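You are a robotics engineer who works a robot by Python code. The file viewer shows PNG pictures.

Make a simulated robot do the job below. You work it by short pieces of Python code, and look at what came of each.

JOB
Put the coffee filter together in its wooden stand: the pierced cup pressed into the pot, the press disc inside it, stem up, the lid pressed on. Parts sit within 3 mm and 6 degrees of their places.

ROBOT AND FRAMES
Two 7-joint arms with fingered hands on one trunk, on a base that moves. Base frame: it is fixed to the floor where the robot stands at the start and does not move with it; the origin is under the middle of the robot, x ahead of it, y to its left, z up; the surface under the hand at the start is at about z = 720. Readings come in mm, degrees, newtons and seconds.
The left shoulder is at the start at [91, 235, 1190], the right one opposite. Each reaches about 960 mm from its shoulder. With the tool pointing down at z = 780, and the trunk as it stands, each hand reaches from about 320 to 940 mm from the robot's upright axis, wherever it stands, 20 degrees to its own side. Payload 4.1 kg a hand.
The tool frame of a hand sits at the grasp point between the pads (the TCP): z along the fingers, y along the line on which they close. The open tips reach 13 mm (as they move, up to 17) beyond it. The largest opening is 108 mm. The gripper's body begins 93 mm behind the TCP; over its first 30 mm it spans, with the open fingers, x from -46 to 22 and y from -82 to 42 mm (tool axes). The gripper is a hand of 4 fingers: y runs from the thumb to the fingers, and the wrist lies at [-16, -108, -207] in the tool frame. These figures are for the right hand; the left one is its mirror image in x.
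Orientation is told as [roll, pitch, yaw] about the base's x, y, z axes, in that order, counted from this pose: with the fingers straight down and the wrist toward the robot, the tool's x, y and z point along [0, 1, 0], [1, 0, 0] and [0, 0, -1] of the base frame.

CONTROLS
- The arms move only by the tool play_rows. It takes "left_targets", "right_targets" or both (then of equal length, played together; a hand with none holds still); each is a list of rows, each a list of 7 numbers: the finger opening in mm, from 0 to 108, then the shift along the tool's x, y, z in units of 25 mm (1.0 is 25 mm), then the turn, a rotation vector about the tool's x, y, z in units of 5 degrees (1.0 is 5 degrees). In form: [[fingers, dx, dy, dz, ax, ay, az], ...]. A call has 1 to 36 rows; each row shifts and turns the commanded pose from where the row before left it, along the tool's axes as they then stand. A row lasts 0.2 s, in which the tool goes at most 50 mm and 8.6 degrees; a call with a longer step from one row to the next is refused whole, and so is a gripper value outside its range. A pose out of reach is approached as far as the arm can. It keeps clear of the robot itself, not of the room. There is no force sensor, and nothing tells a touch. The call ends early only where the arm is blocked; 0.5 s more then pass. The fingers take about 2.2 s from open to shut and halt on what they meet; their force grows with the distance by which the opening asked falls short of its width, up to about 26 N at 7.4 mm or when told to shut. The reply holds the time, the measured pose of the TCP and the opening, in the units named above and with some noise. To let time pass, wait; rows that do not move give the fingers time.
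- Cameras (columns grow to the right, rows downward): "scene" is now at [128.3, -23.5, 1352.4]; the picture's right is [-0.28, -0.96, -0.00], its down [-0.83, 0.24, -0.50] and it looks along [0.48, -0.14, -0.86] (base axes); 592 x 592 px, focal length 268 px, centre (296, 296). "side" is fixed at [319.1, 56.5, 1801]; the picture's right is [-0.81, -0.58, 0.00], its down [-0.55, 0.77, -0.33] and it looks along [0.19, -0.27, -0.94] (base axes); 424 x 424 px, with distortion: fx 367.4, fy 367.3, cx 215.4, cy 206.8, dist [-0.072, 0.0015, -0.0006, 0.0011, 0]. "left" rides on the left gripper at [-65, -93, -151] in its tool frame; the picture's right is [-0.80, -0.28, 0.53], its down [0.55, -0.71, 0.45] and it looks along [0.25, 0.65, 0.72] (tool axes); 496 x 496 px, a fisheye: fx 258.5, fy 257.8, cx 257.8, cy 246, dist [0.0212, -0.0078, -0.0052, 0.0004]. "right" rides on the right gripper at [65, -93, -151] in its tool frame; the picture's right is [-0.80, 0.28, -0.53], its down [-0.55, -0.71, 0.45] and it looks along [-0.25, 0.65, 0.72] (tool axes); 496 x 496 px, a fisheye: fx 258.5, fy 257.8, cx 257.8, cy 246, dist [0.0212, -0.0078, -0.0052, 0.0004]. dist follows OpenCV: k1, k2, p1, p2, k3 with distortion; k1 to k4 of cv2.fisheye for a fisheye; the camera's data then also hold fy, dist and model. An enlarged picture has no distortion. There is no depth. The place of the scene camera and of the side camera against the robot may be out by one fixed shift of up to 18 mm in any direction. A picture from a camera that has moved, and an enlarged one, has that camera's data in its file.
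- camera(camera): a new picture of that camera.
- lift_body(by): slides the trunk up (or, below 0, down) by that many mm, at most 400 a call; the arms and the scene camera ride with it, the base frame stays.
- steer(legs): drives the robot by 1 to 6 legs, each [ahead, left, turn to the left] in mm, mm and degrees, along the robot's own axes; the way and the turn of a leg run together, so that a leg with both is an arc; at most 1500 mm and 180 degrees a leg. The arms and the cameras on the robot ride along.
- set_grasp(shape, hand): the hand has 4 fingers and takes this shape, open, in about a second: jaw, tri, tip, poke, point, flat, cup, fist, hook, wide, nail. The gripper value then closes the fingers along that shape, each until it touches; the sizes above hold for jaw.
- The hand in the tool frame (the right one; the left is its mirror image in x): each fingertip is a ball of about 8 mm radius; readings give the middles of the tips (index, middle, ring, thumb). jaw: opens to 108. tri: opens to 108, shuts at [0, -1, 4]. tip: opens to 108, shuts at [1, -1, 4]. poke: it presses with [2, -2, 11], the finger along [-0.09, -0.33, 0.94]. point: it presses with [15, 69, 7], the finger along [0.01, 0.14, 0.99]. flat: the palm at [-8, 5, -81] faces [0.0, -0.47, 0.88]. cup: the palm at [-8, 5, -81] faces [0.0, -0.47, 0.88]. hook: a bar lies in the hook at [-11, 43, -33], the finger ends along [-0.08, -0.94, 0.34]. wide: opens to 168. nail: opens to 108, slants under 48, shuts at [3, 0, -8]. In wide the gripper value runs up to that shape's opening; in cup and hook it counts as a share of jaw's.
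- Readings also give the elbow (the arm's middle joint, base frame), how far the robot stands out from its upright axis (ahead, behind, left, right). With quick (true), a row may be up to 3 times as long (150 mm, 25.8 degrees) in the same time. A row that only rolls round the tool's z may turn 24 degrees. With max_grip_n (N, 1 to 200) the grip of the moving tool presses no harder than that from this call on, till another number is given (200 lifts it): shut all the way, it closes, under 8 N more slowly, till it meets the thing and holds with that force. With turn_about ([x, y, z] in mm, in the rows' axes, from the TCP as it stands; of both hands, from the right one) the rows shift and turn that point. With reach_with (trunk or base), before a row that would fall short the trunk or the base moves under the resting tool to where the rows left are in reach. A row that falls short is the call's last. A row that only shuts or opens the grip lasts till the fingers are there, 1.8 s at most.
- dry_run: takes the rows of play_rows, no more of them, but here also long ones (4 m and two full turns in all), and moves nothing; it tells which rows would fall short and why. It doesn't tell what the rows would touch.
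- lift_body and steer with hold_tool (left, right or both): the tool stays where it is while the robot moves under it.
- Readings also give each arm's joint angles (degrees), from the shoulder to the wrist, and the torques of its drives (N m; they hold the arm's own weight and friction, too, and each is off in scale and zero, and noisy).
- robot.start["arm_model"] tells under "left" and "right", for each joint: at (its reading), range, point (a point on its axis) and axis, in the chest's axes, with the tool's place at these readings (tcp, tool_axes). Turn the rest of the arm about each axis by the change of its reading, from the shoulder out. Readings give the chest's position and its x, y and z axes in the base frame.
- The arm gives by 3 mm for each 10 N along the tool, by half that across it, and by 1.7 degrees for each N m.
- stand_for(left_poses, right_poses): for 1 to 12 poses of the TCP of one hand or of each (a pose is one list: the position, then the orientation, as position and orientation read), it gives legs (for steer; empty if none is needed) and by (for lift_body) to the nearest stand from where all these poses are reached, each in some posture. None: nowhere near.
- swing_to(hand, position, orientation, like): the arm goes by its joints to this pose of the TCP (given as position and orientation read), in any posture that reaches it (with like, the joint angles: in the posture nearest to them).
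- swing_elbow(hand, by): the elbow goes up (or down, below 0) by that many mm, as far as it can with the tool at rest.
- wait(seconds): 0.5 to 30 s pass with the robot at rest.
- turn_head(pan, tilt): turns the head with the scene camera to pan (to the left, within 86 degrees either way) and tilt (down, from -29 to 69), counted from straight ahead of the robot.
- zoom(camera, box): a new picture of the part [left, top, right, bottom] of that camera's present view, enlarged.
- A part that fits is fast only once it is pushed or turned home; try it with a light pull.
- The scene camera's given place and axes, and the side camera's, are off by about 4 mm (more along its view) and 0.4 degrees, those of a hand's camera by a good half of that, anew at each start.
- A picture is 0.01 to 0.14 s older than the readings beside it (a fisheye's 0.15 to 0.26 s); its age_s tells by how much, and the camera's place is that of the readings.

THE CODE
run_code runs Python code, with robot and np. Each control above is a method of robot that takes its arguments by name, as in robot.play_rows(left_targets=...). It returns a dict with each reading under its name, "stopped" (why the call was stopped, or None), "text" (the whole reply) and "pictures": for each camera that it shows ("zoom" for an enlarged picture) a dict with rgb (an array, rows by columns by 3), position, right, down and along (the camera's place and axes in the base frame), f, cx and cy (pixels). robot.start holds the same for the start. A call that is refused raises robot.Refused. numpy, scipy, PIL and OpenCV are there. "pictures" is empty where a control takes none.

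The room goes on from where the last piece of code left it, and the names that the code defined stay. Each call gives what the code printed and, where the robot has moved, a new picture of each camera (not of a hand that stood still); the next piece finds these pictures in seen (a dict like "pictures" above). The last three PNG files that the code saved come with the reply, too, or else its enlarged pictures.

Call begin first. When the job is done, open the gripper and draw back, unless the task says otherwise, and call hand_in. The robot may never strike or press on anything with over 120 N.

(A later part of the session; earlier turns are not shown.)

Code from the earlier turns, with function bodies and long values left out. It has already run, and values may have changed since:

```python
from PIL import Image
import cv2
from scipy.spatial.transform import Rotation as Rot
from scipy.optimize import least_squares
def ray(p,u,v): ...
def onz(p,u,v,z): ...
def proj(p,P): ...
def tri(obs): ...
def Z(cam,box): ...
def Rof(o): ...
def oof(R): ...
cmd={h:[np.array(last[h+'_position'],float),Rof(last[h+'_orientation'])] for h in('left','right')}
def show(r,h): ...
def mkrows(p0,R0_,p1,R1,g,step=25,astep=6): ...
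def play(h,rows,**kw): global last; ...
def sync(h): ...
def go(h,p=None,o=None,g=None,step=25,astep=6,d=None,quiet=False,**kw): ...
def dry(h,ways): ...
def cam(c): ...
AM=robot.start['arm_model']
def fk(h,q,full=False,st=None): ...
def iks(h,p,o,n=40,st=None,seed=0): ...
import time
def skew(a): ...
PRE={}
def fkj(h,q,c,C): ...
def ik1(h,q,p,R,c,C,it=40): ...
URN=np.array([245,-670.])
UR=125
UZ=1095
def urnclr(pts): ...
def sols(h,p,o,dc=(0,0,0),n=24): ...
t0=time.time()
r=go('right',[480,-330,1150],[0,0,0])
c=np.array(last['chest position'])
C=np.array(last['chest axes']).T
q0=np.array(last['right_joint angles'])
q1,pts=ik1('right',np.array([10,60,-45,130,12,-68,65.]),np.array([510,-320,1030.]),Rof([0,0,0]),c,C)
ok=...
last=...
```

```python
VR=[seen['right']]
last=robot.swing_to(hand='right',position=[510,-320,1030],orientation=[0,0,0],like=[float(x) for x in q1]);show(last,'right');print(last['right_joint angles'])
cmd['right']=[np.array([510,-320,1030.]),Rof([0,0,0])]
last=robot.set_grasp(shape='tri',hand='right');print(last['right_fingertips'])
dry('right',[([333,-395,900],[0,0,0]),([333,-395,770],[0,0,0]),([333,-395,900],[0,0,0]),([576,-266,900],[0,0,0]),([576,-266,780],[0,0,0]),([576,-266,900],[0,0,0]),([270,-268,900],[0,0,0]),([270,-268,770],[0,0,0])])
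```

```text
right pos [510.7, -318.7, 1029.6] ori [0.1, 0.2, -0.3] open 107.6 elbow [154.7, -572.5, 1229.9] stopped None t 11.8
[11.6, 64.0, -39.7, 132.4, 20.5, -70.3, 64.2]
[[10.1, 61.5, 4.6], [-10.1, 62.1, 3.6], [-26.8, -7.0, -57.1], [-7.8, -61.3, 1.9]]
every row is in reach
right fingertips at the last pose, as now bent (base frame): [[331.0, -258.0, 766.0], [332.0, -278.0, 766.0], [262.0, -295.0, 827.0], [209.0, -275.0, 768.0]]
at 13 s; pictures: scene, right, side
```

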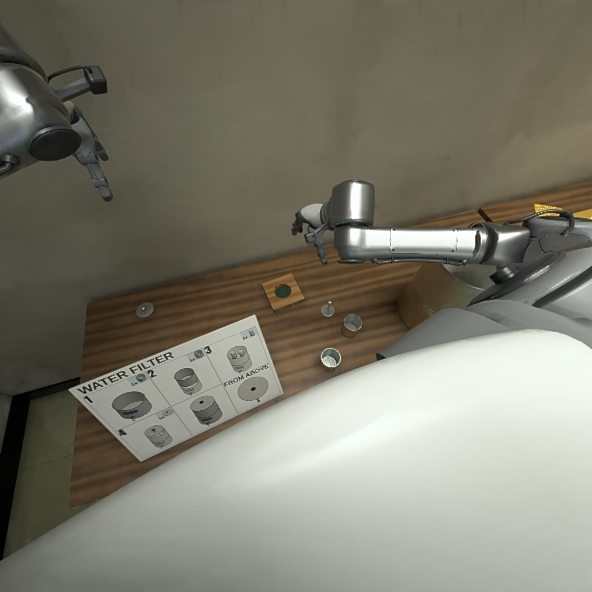

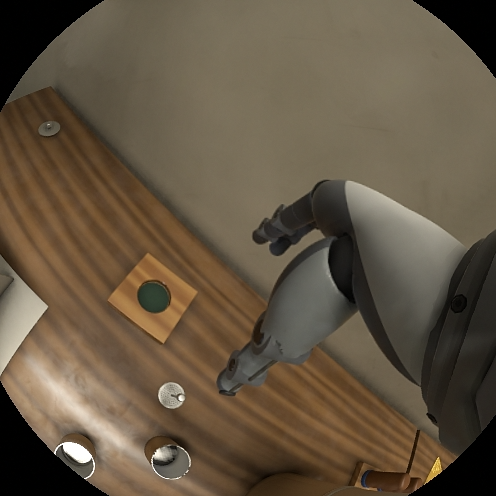

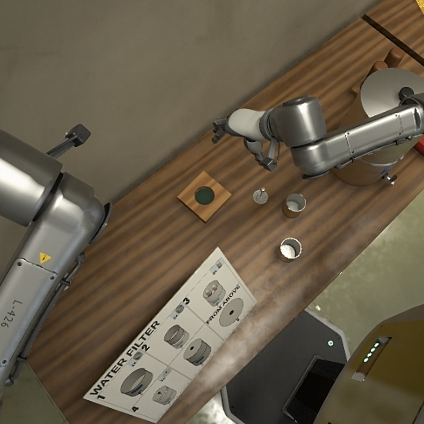

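```python
OB={'stand':([576,-266,746],95),'disc':([438,-371,750],55),'pot':([333,-395,755],65),'cup':([270,-268,755],65)}
def zoomat(c,P,rad,base=None):
    base=base or cam(c)
    o=np.array(base['position']);P=np.array(P,float);d=(P-o)/np.linalg.norm(P-o)
    a=np.cross(d,[1,0,0.1]);a/=np.linalg.norm(a);b=np.cross(d,a)
    uv=proj(base,[P+rad*(np.cos(t)*a+np.sin(t)*b) for t in np.linspace(0,6.28,16)])
    ce=(uv.max(0)+uv.min(0))/2;hw=(uv.max(0)-uv.min(0)).max()/2;W=base['rgb'].shape[0]
    hw=min(hw,W/2-1);ce=np.clip(ce,hw,W-hw)
    return Z(c,[ce[0]-hw,ce[1]-hw,ce[0]+hw,ce[1]+hw])
views=[]
def survey(h,names):
    global last
    last=robot.wait(seconds=0.5)
    b=cam(h);v={'h':h,'base':b,'p':np.array(last[h+'_position']),'o':np.array(last[h+'_orientation'])}
    for n in names: v[n]=zoomat(h,*OB[n],base=b)
    views.append(v);return v
def mosaic(ims,name='m.png',cols=3,size=496):
    ims=[cv2.resize(np.ascontiguousarray(i['rgb'] if isinstance(i,dict) else i),(size,size),interpolation=cv2.INTER_CUBIC) for i in ims]
    while len(ims)%cols: ims.append(np.zeros_like(ims[0]))
    Image.fromarray(np.vstack([np.hstack(ims[i:i+cols]) for i in range(0,len(ims),cols)])).save(name)
def clr(): 
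    return round(urnclr(fk('right',last['right_joint angles'],True)[2]))
v0=survey('right',['stand','disc'])
go('right',[570,-300,880],[0,0,0]);print(clr(),last['right_joint angles'])
v1=survey('right',['stand'])
go('right',[450,-340,890],[0,0,-20]);print(clr(),last['right_joint angles'])
v2=survey('right',['stand','disc','pot'])
mosaic([v0['stand'],v0['disc'],v1['stand'],v2['stand'],v2['disc'],v2['pot']])
```

```text
right pos [570.1, -297.6, 880.5] ori [0.1, 0.3, -0.3] open 105.3 elbow [179.3, -498.8, 1142.5] stopped None t 15.0
75 [14.4, 47.4, -47.6, 104.6, 10.3, -56.1, 60.2]
right pos [448.9, -339.4, 892.4] ori [0.2, 0.0, -20.2] open 105.3 elbow [62.8, -512.6, 1137.3] stopped None t 17.1
111 [-4.4, 48.7, -40.7, 119.8, -4.7, -70.0, 77.2]
at 18 s; pictures: scene, right, side, m.png
```

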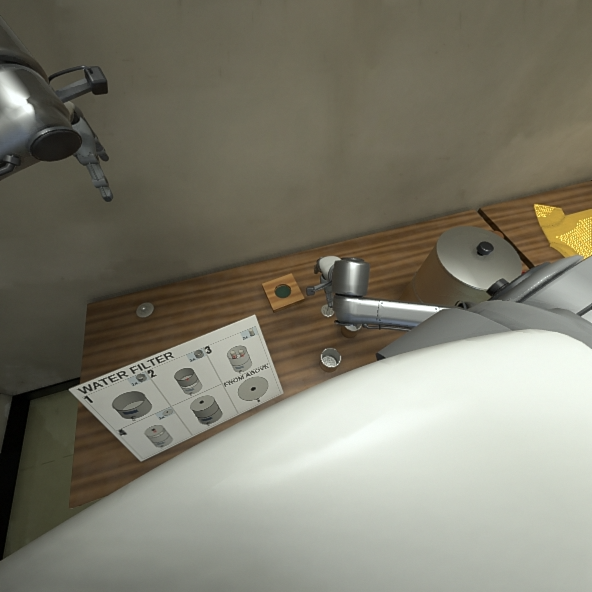

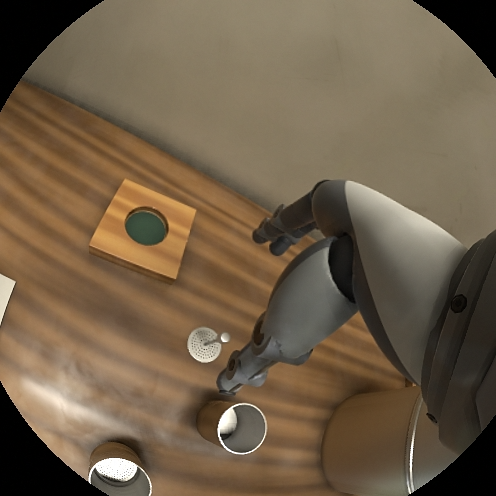

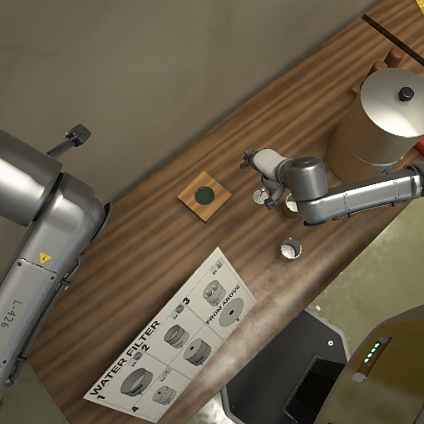

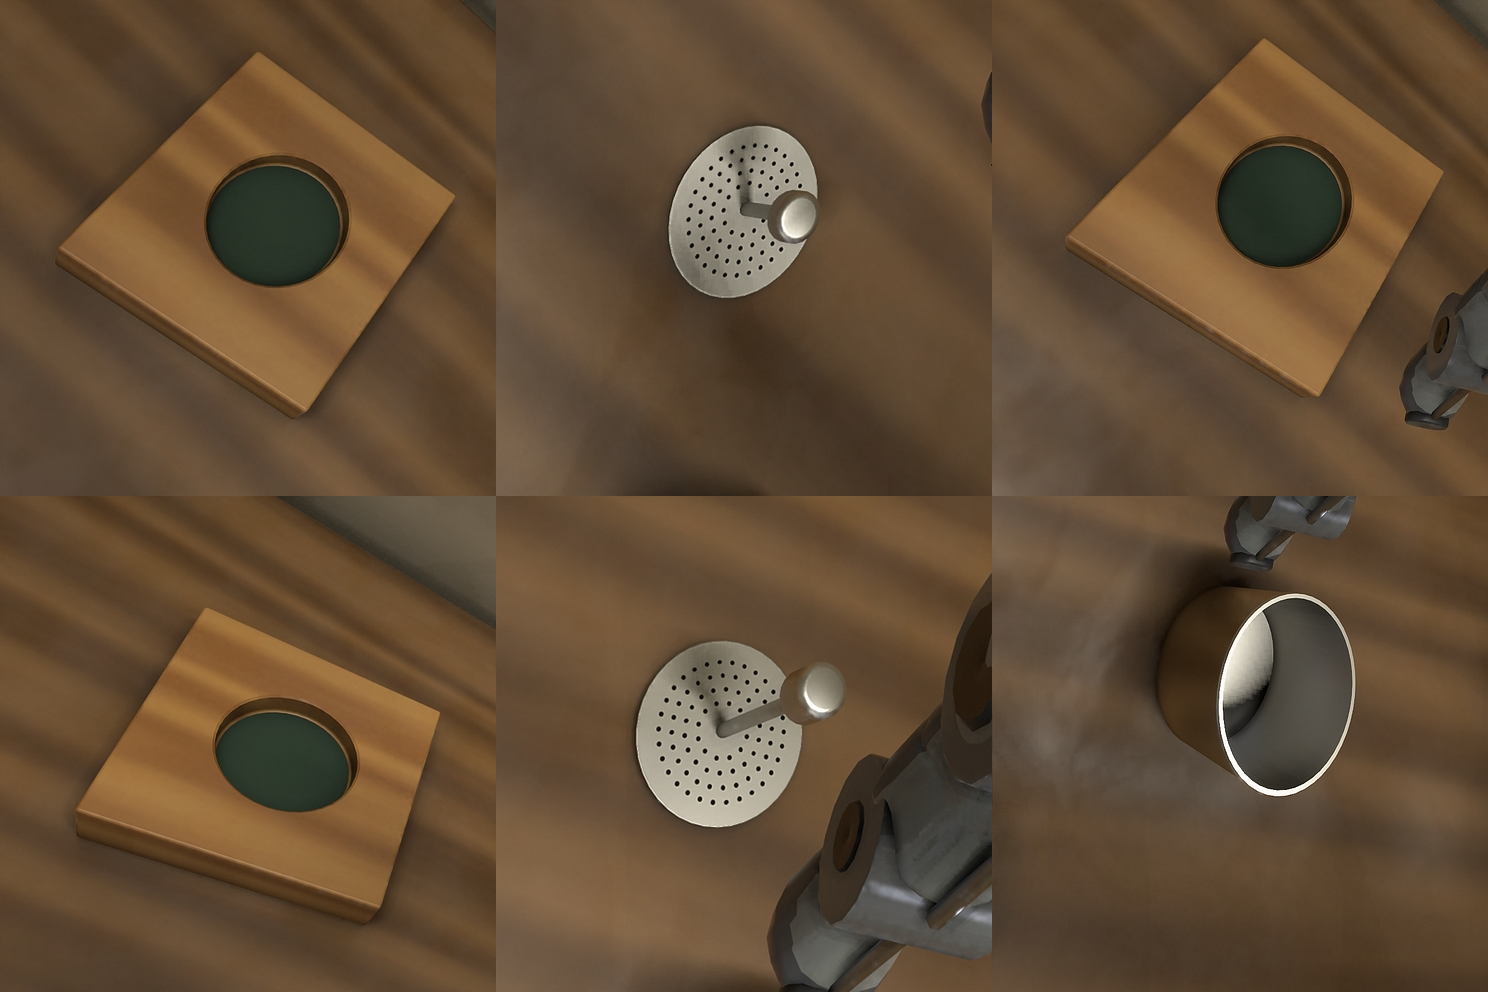

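```python
OFF=np.array([-11,-7,12.])
X,e=tri([(seen['scene'],485,248),(seen['side'],405,94)]);print('urn knob',X+OFF,e)
for u,v in [(437,250),(480,227),(522,265),(490,290)]: print(onz(seen['scene'],u,v,1071)+OFF)
for u,v in [(362,97),(385,132),(405,137),(390,69)]: print(onz(seen['side'],u,v,1071)+OFF)
go('right',[345,-390,880],[0,0,-20]);print(clr(),last['right_joint angles'])
v3=survey('right',['disc','pot','cup'])
go('right',[290,-290,880],[0,0,-10]);print(clr(),last['right_joint angles'])
v4=survey('right',['disc','pot','cup'])
mosaic([v3['disc'],v3['pot'],v3['cup'],v4['disc'],v4['pot'],v4['cup']])
```

```text
urn knob [ 253.48 -676.5  1071.58] [0.8, 0.8]
[ 304.38 -556.99 1083.  ]
[ 304.87 -708.75 1083.  ]
[ 170.91 -698.14 1083.  ]
[ 161.29 -576.63 1083.  ]
[ 336.52 -591.43 1083.  ]
[ 247.6  -537.15 1083.  ]
[ 203.27 -553.66 1083.  ]
[ 318.   -710.88 1083.  ]
right pos [347.1, -390.3, 878.9] ori [0.1, 0.0, -20.2] open 105.3 elbow [-33.2, -540.3, 1189.2] stopped None t 19.1
139 [-22.5, 55.5, -35.8, 123.9, -12.9, -58.9, 81.9]
right pos [290.4, -289.2, 878.3] ori [0.3, -0.1, -9.9] open 105.3 elbow [-64.2, -507.1, 1159.1] stopped None t 21.2
207 [-25.2, 49.2, -46.3, 129.0, -25.9, -61.8, 77.0]
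at 22 s; pictures: scene, right, side, m.png
```

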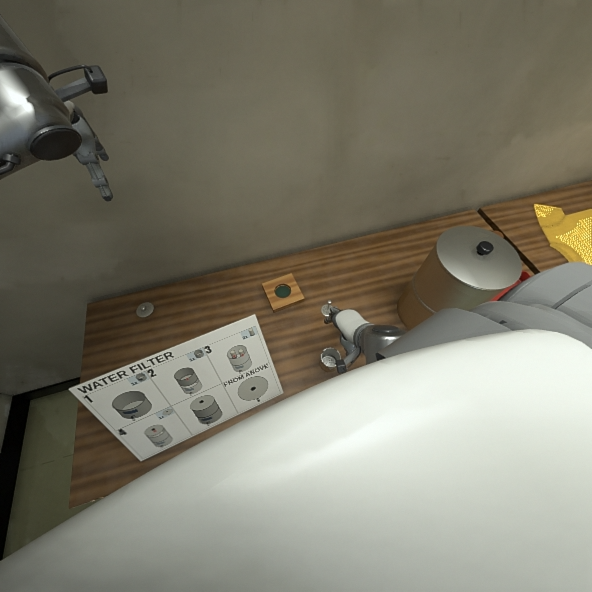

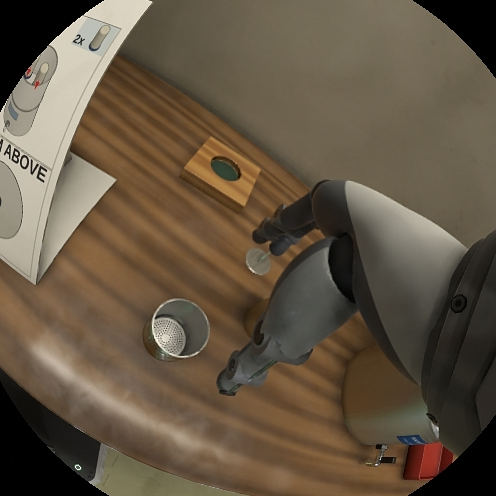

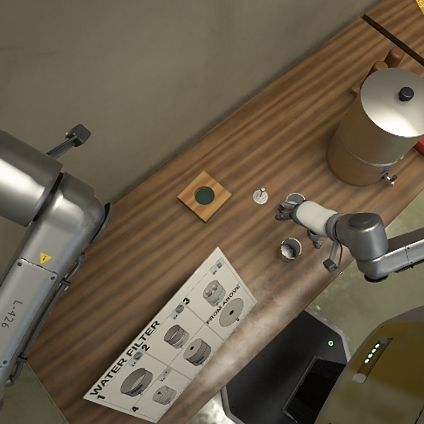

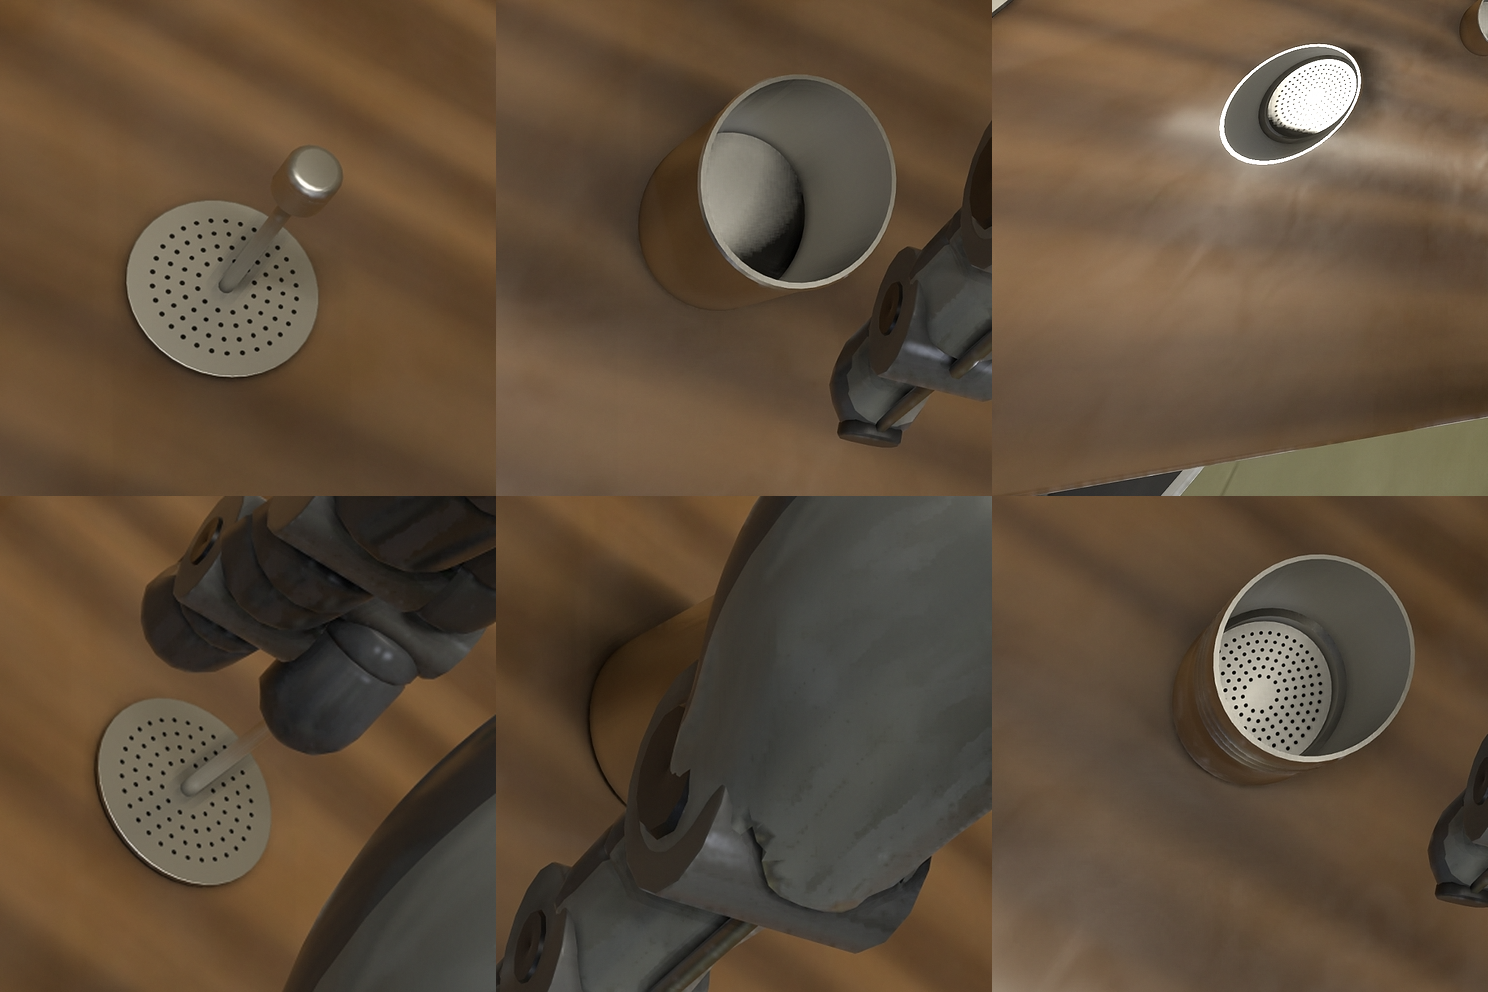

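```python
UZ=1075
from scipy.ndimage import map_coordinates, gaussian_filter
def circ(c,r,n=90,t=None):
    t=np.linspace(0,2*np.pi,n,endpoint=False) if t is None else t
    return np.array(c)+r*np.stack([np.cos(t),np.sin(t),0*t],1)
def ell_refine(p,pts,mode,w=5,it=2,chan=None,n=120):
    """pts: rough points on an ellipse; mode ridge/in_bright/in_dark/valley"""
    im=p['rgb'].astype(float)
    g=gaussian_filter(im.mean(2) if chan is None else im@np.array(chan),0.8)
    P=np.array(pts,np.float32)
    for k in range(it):
        (cx,cy),(a,b),ang=cv2.fitEllipse(P.astype(np.float32));a/=2;b/=2;ang=np.radians(ang)
        t=np.linspace(0,2*np.pi,n,endpoint=False);Rm=np.array([[np.cos(ang),-np.sin(ang)],[np.sin(ang),np.cos(ang)]])
        E=np.stack([a*np.cos(t),b*np.sin(t)],1)@Rm.T+[cx,cy];N=np.stack([b*np.cos(t),a*np.sin(t)],1)@Rm.T;N/=np.linalg.norm(N,axis=1)[:,None]
        ww=w if k==0 else min(w,3)
        s=np.arange(-ww,ww+.01,0.25)
        def samp(ds):
            Q=E[:,None,:]+(s+ds)[None,:,None]*N[:,None,:];return map_coordinates(g,[Q[...,1],Q[...,0]],order=1,mode='nearest')
        if mode=='ridge': sc=samp(-1)+samp(0)+samp(1)-1.5*(samp(-4)+samp(4))
        elif mode=='valley': sc=samp(-2)+samp(2)-2*samp(0)
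        elif mode=='in_bright': sc=samp(-1)-samp(1)
        else: sc=samp(1)-samp(-1)
        j=sc.argmax(1);Q=E+s[j][:,None]*N;good=(j>0)&(j<len(s)-1)&(sc.max(1)>0.25*np.median(sc.max(1)))
        P=Q[good]
        for _ in range(3):
            (cx,cy),(a,b),ang=cv2.fitEllipse(P.astype(np.float32));ang=np.radians(ang);Rm=np.array([[np.cos(ang),-np.sin(ang)],[np.sin(ang),np.cos(ang)]])
            L=(P-[cx,cy])@Rm;e=(np.hypot(L[:,0]/(a/2),L[:,1]/(b/2))-1)*(a+b)/4
            P=P[np.abs(e)<max(0.6,2.2*np.std(e))]
    return P
def drawp(p,*Ps):
    im=np.ascontiguousarray(p['rgb']).copy()
    for P,col in zip(Ps,[(255,0,0),(0,255,0),(0,128,255),(255,255,0),(255,0,255),(0,255,255)]*3):
        for u,v in P:
            if 0<=u<im.shape[1]-1 and 0<=v<im.shape[0]-1: im[int(round(v)),int(round(u))]=col
    return im
F=[]  # (feature, picture, view, points)
def addf(name,v,key,pts,mode,off=(0,0),**k):
    P=ell_refine(v[key],np.array(pts)-off,mode,**k);F.append((name,v[key],v,P));return drawp(v[key],P)
ims=[
addf('pot',v2,'pot',[(1296,596),(1354,680),(1280,793),(1220,710),(1245,625),(1335,755)],'ridge',(992,496),w=7),
addf('pot',v3,'pot',[(797,77),(893,182),(797,286),(701,182),(729,108),(865,256)],'ridge',(496,0),w=7),
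addf('cup',v3,'cup',[(1315,45),(1359,80),(1262,162),(1221,127),(1255,68),(1330,132)],'ridge',(992,0),w=7),
addf('cup',v4,'cup',[(1317,557),(1412,655),(1312,759),(1216,660),(1245,587),(1384,729)],'ridge',(992,496),w=7),
addf('disc',v0,'disc',[(757,126),(817,190),(727,297),(669,230),(692,160),(790,268)],'in_bright',(496,0),w=6),
addf('disc',v2,'disc',[(722,641),(802,735),(716,827),(637,737),(662,668),(778,800)],'in_bright',(496,496),w=6),
addf('disc',v3,'disc',[(213,200),(318,296),(232,376),(127,280),(152,222),(293,354)],'in_bright',(0,0),w=6),
addf('disc',v4,'disc',[(160,699),(271,820),(209,884),(100,765),(115,717),(256,866)],'in_bright',(0,496),w=6),
addf('hole',v0,'stand',[(280,153),(350,215),(275,288),(205,225),(228,173),(328,268)],'in_dark',(0,0),w=4),
addf('hole',v1,'stand',[(1285,135),(1353,197),(1283,268),(1216,205),(1237,154),(1333,249)],'in_dark',(992,0),w=4),
addf('hole',v2,'stand',[(275,697),(358,765),(297,812),(213,745),(230,711),(342,798)],'in_dark',(0,496),w=4)]
mosaic(ims,cols=4)
def rays(p,P): return np.array([ray(p,u,v) for u,v in P])
def fitc(items,x0):
    D=[(np.array(p['position']),rays(p,P)) for _,p,_,P in items]
    def f(x):
        return np.concatenate([np.linalg.norm((o+d*((x[2]-o[2])/d[:,2])[:,None])[:,:2]-x[:2],axis=1)-x[3] for o,d in D])
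    s=least_squares(f,x0,loss='soft_l1',f_scale=0.5);return s.x,np.std(s.fun)
for n,x0 in [('pot',[333,-395,787,30]),('cup',[270,-268,787,30]),('disc',[438,-371,722,25]),('hole',[576,-266,746,32])]:
    it=[f for f in F if f[0]==n];x,sd=fitc(it,x0);print(n,x,round(sd,2))
```

```text
pot [ 337.27 -389.9   792.03   28.08] 0.27
cup [ 276.22 -265.58  796.2    27.76] 0.18
disc [ 438.1  -369.73  725.51   23.61] 0.52
hole [ 577.29 -263.89  745.     30.42] 0.55
at 22 s; pictures: m.png
```

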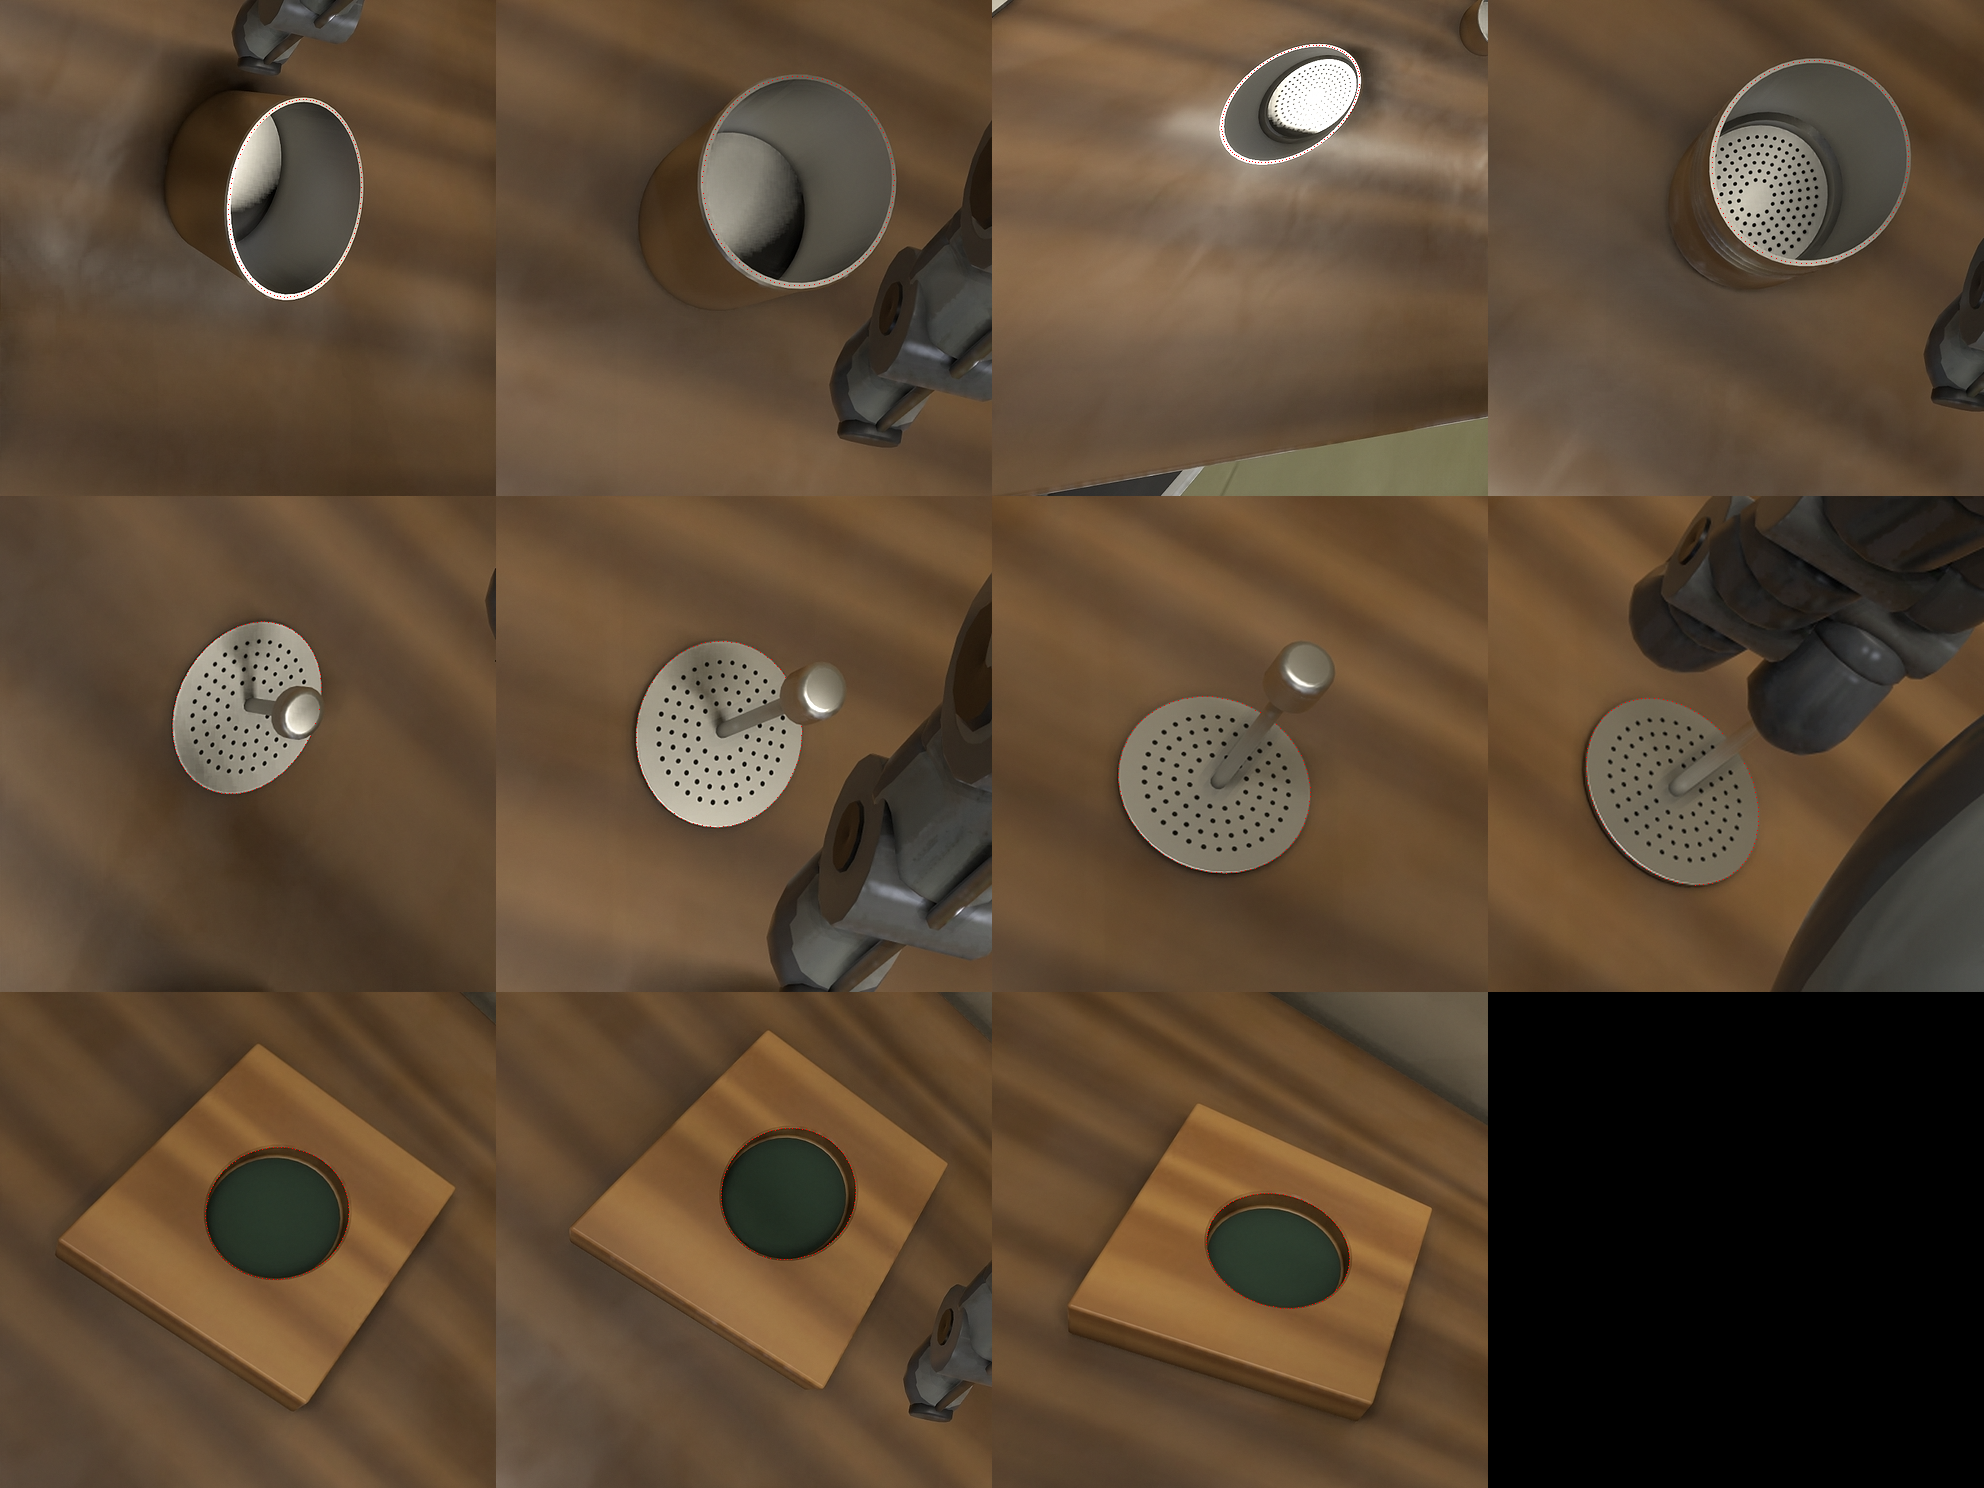

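```python
OB={'stand':([577,-264,745],60),'disc':([438,-370,745],50),'pot':([337,-390,760],60),'cup':([276,-266,760],60)}
go('right',[400,-370,900],[0,0,25]);print(clr(),last['right_joint angles'])
v5=survey('right',['stand','disc','cup'])
go('right',[440,-420,900],[0,0,-45]);print(clr(),last['right_joint angles'])
v6=survey('right',['stand','disc','pot'])
go('right',[480,-330,880],[15,-20,-10]);print(clr(),last['right_joint angles'])
v7=survey('right',['stand','disc'])
go('right',[400,-400,900],[-15,10,0]);print(clr(),last['right_joint angles'])
v8=survey('right',['stand','disc','pot','cup'])
mosaic([v5['stand'],v5['disc'],v5['cup'],v6['stand'],v6['disc'],v6['pot'],v7['stand'],v7['disc'],v8['stand'],v8['disc'],v8['pot'],v8['cup']],cols=4)
```

```text
right pos [400.7, -367.9, 899.0] ori [0.2, 0.1, 24.8] open 105.3 elbow [73.5, -600.9, 1284.1] stopped None t 23.4
106 [-3.1, 75.2, -52.6, 119.8, 3.9, -26.5, 56.7]
right pos [439.9, -420.9, 899.8] ori [0.2, 0.2, -45.2] open 105.3 elbow [60.2, -523.2, 1148.2] stopped None t 26.7
114 [-5.8, 50.8, -35.2, 118.6, -1.7, -81.3, 94.0]
right pos [479.6, -329.2, 880.7] ori [14.8, -19.7, -10.1] open 105.3 elbow [14.3, -506.8, 1132.0] stopped None t 29.2
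126 [-13.0, 46.9, -34.7, 104.5, -36.1, -27.5, 97.3]
right pos [402.7, -399.5, 901.3] ori [-14.9, 10.1, 0.2] open 105.3 elbow [120.8, -590.5, 1255.4] stopped None t 31.8
135 [7.0, 70.5, -60.5, 124.7, 5.2, -65.7, 69.5]
at 32 s; pictures: scene, right, side, m.png
```

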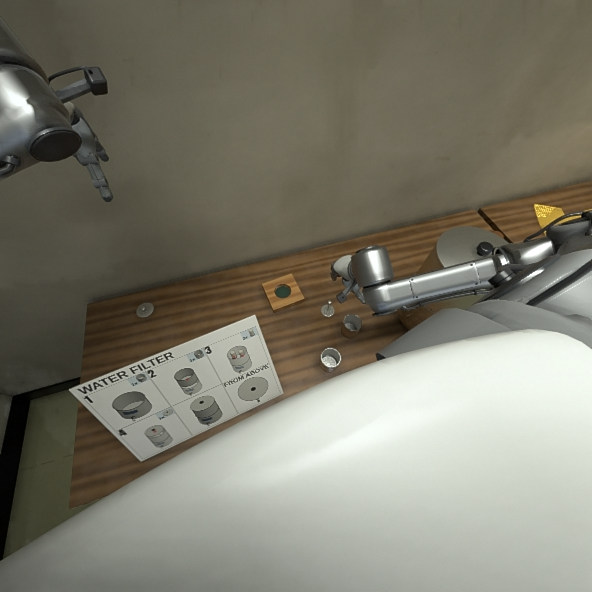

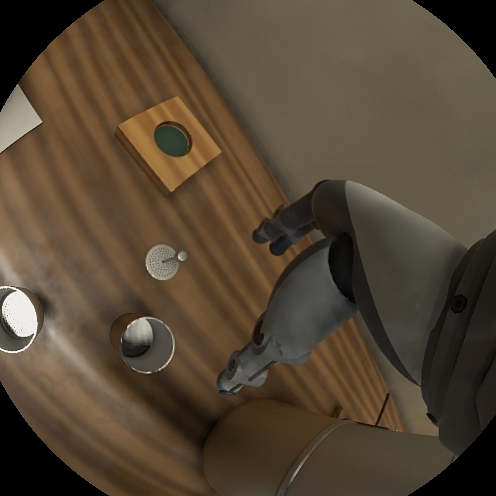

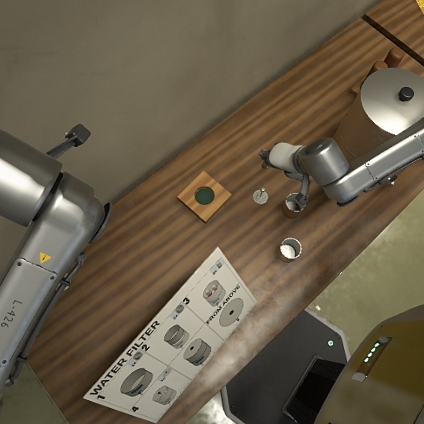

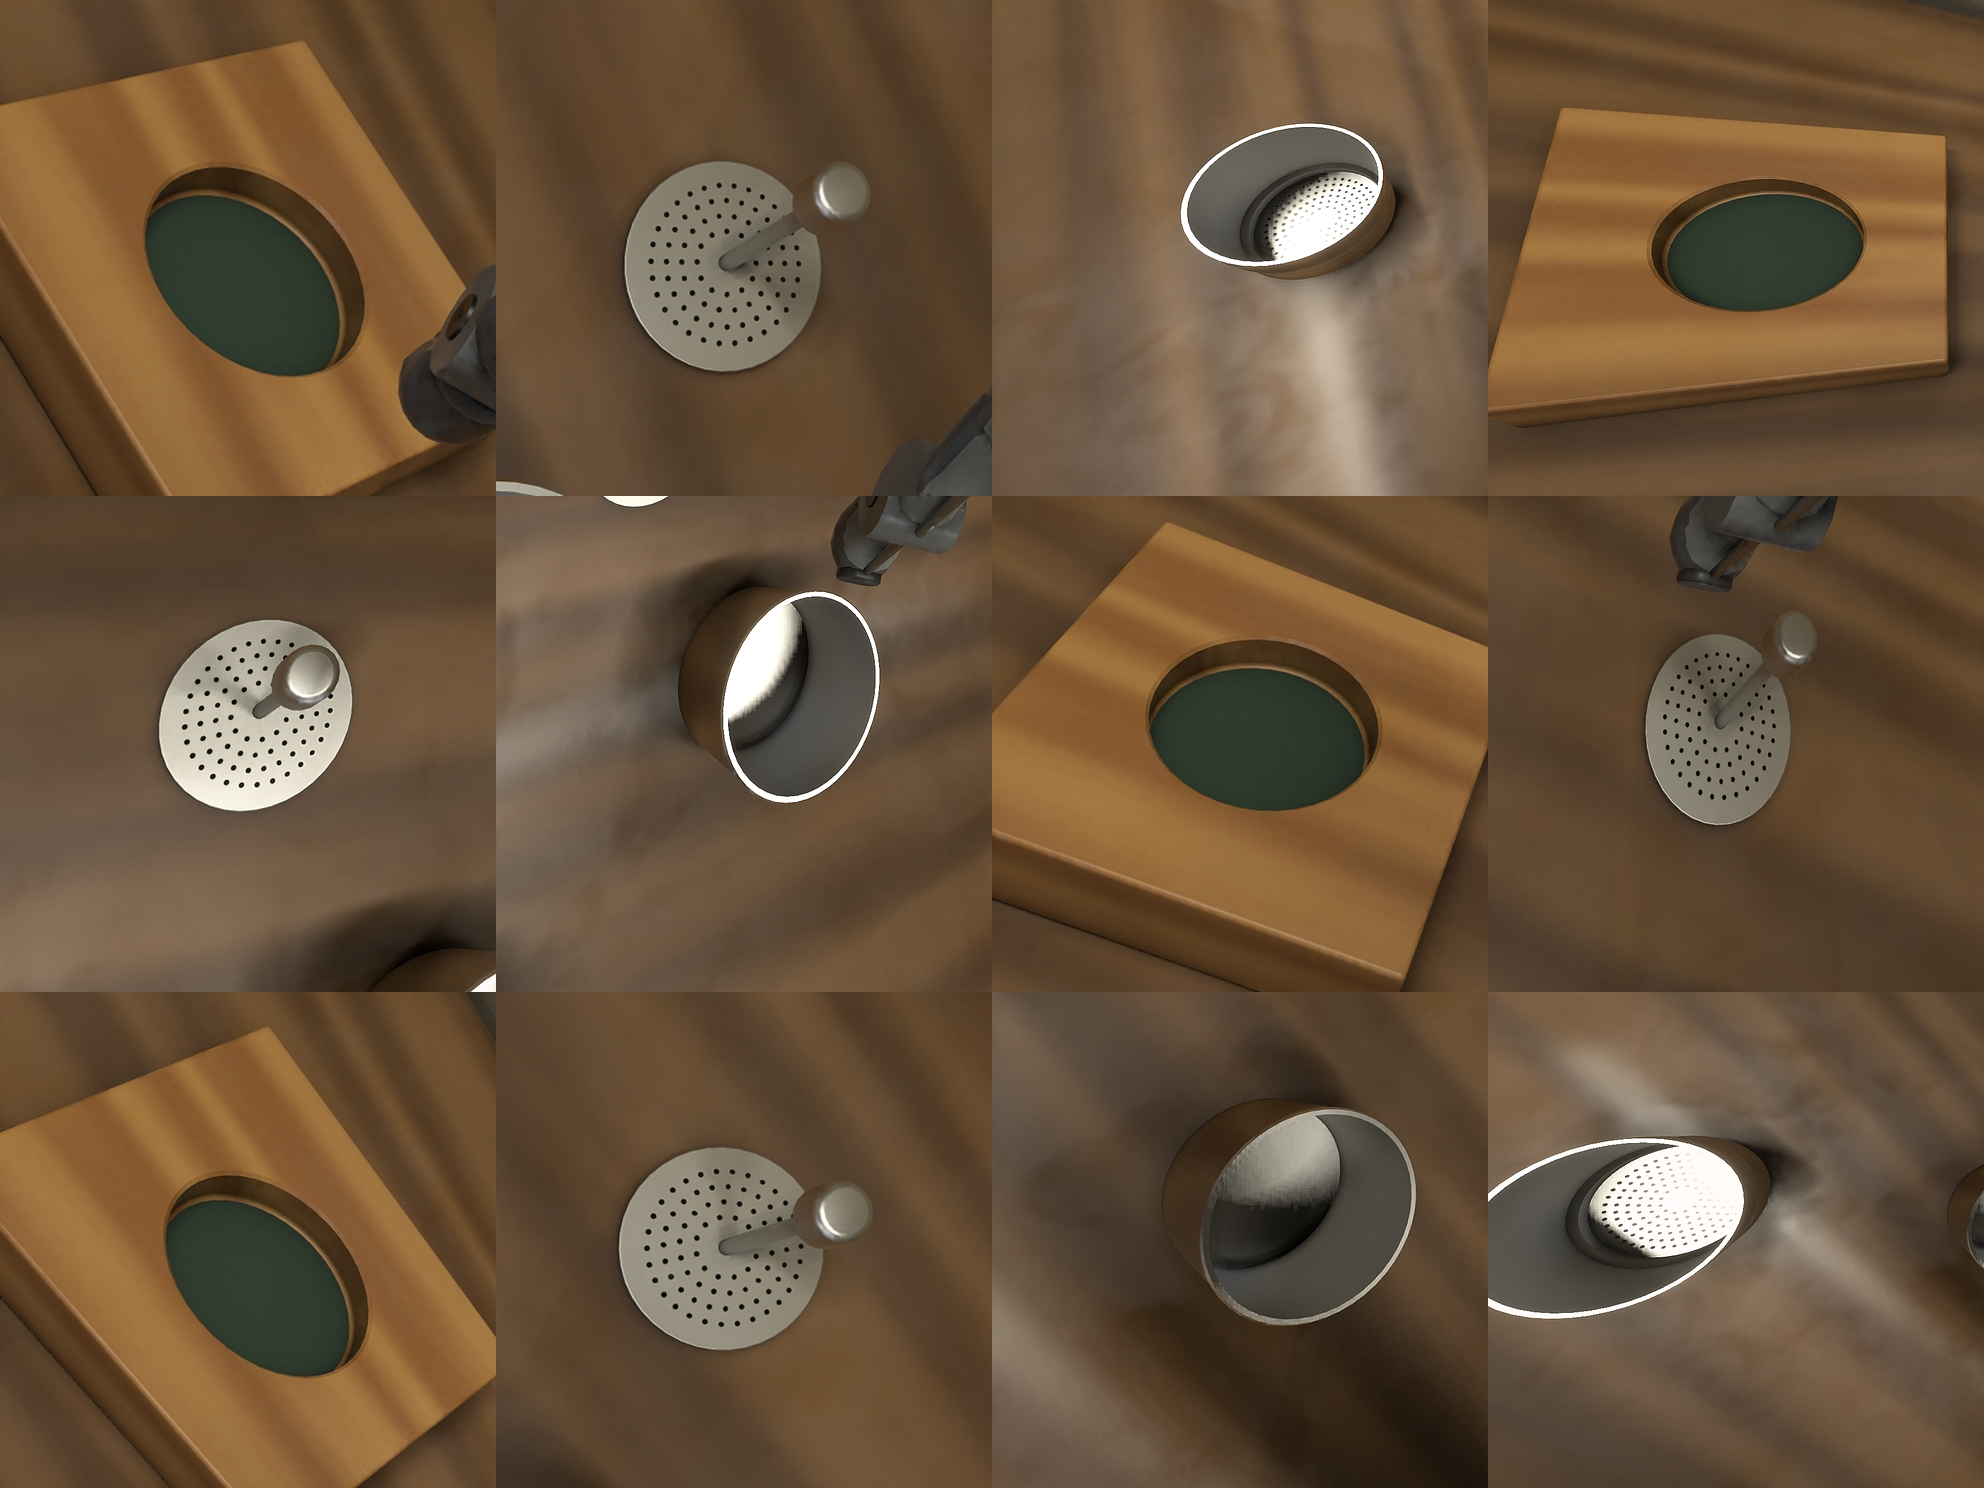

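```python
ims=[
addf('hole',v5,'stand',[(215,167),(340,235),(290,376),(147,240),(165,182),(360,330),(190,325)],'in_dark',(0,0),w=4),
addf('disc',v5,'disc',[(720,161),(820,270),(722,371),(626,267),(655,190),(790,343)],'in_bright',(496,0),w=6),
addf('cup',v5,'cup',[(1308,125),(1381,168),(1248,264),(1184,215),(1225,152),(1345,232)],'ridge',(992,0),w=7),
addf('hole',v6,'stand',[(1770,179),(1865,235),(1752,311),(1651,252),(1690,197),(1830,291)],'in_dark',(1488,0),w=4),
addf('disc',v6,'disc',[(271,620),(352,700),(241,810),(160,730),(195,652),(320,778)],'in_bright',(0,496),w=6),
addf('pot',v6,'pot',[(816,594),(878,673),(786,800),(724,720),(752,630),(850,765)],'ridge',(496,496),w=7),
addf('hole',v7,'stand',[(1260,640),(1379,725),(1270,810),(1150,722),(1185,663),(1348,787)],'in_dark',(992,496),w=4),
addf('disc',v7,'disc',[(1718,634),(1790,730),(1719,824),(1647,730),(1668,662),(1770,797)],'in_bright',(1488,496),w=6),
addf('hole',v8,'stand',[(228,1175),(367,1310),(305,1377),(166,1240),(185,1190),(210,1330),(325,1222)],'in_dark',(0,992),w=4),
addf('disc',v8,'disc',[(721,1147),(822,1250),(722,1350),(620,1248),(650,1177),(793,1320)],'in_bright',(496,992),w=6),
addf('pot',v8,'pot',[(1335,1110),(1414,1192),(1283,1323),(1203,1245),(1245,1150),(1375,1285)],'ridge',(992,992),w=7),
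addf('cup',v8,'cup',[(1648,1140),(1742,1200),(1560,1316),(1490,1200),(1560,1160),(1670,1287),(1495,1306)],'ridge',(1488,992),w=7)]
mosaic(ims,cols=4)
names=['pot','cup','disc','hole']
X0={'pot':[337,-390,790,28],'cup':[276,-266,790,28],'disc':[438,-370,724,23.6],'hole':[577,-264,745,30.4]}
vid={id(v):i for i,v in enumerate(views)}
D=[]
for n,p,v,P in F:
    Rt=Rof(v['o']);P=P[::3]
    D.append((names.index(n),vid[id(v)],Rt,np.array(p['position']),rays(p,P)))
def res(x,sig_t=0.5,sig_r=0.08):
    cs=x[:16].reshape(4,4);dt=x[16:19];dr=x[19:22];pv=x[22:].reshape(-1,6);out=[]
    for k,i,Rt,o,d in D:
        Rc=Rot.from_rotvec(np.radians(Rt@dr+pv[i,3:])).as_matrix();o2=o+Rt@dt+pv[i,:3];d2=d@Rc.T;c_=cs[k]
        e=np.linalg.norm((o2+d2*((c_[2]-o2[2])/d2[:,2])[:,None])[:,:2]-c_[:2],axis=1)-c_[3]
        out.append(e/0.3)
    out+= [dt/2.5,dr/0.3,(pv[:,:3]/sig_t).ravel(),(pv[:,3:]/sig_r).ravel()]
    return np.concatenate(out)
x0=np.r_[np.concatenate([X0[n] for n in names]),np.zeros(6+6*len(views))]
s=least_squares(res,x0)
cov=np.linalg.inv(s.jac.T@s.jac);sd=np.sqrt(np.diag(cov))
print(s.x[:16].reshape(4,4),sd[:16].reshape(4,4),'\nmount',s.x[16:22],sd[16:22],'\n',s.x[22:].reshape(-1,6),np.std(s.fun))
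for v in views: print(Rof(v['o']).T@(np.array(v['base']['position'])-v['p']))
```

```text
[[ 338.56 -391.68  791.72   28.19]
 [ 277.4  -267.14  793.86   28.06]
 [ 439.95 -371.45  723.47   23.74]
 [ 578.58 -265.15  744.66   30.45]] [[0.62 0.64 1.26 0.08]
 [0.67 0.66 1.22 0.07]
 [0.64 0.65 1.31 0.06]
 [0.78 0.75 1.28 0.07]] 
mount [-1.96  1.71 -1.25  0.13  0.1  -0.15] [0.63 0.66 1.06 0.07 0.07 0.11] 
 [[ 0.46 -0.26 -0.39 -0.04 -0.03 -0.06]
 [-0.4  -0.14  0.11 -0.03  0.06 -0.01]
 [ 0.49  0.93 -0.54 -0.    0.03  0.02]
 [ 0.52 -0.24 -0.78  0.01 -0.    0.  ]
 [-0.14  0.22 -0.55  0.09  0.08  0.1 ]
 [-0.55  0.35  1.35  0.12 -0.08  0.05]
 [-0.64 -0.16  0.63 -0.09  0.05 -0.14]
 [-0.32 -0.04 -0.16  0.01  0.05  0.05]
 [ 0.58 -0.66  0.33  0.02 -0.04  0.03]] 0.4130992471993112
[  64.07  -95.17 -152.76]
[  63.59  -92.27 -152.37]
[  62.48  -93.   -152.69]
[  64.15  -94.74 -153.38]
[  62.73  -92.16 -152.63]
[  64.02  -93.56 -149.81]
[  66.47  -93.59 -151.87]
[  64.49  -94.14 -151.59]
[  65.21  -94.26 -151.02]
at 32 s; pictures: m.png
```

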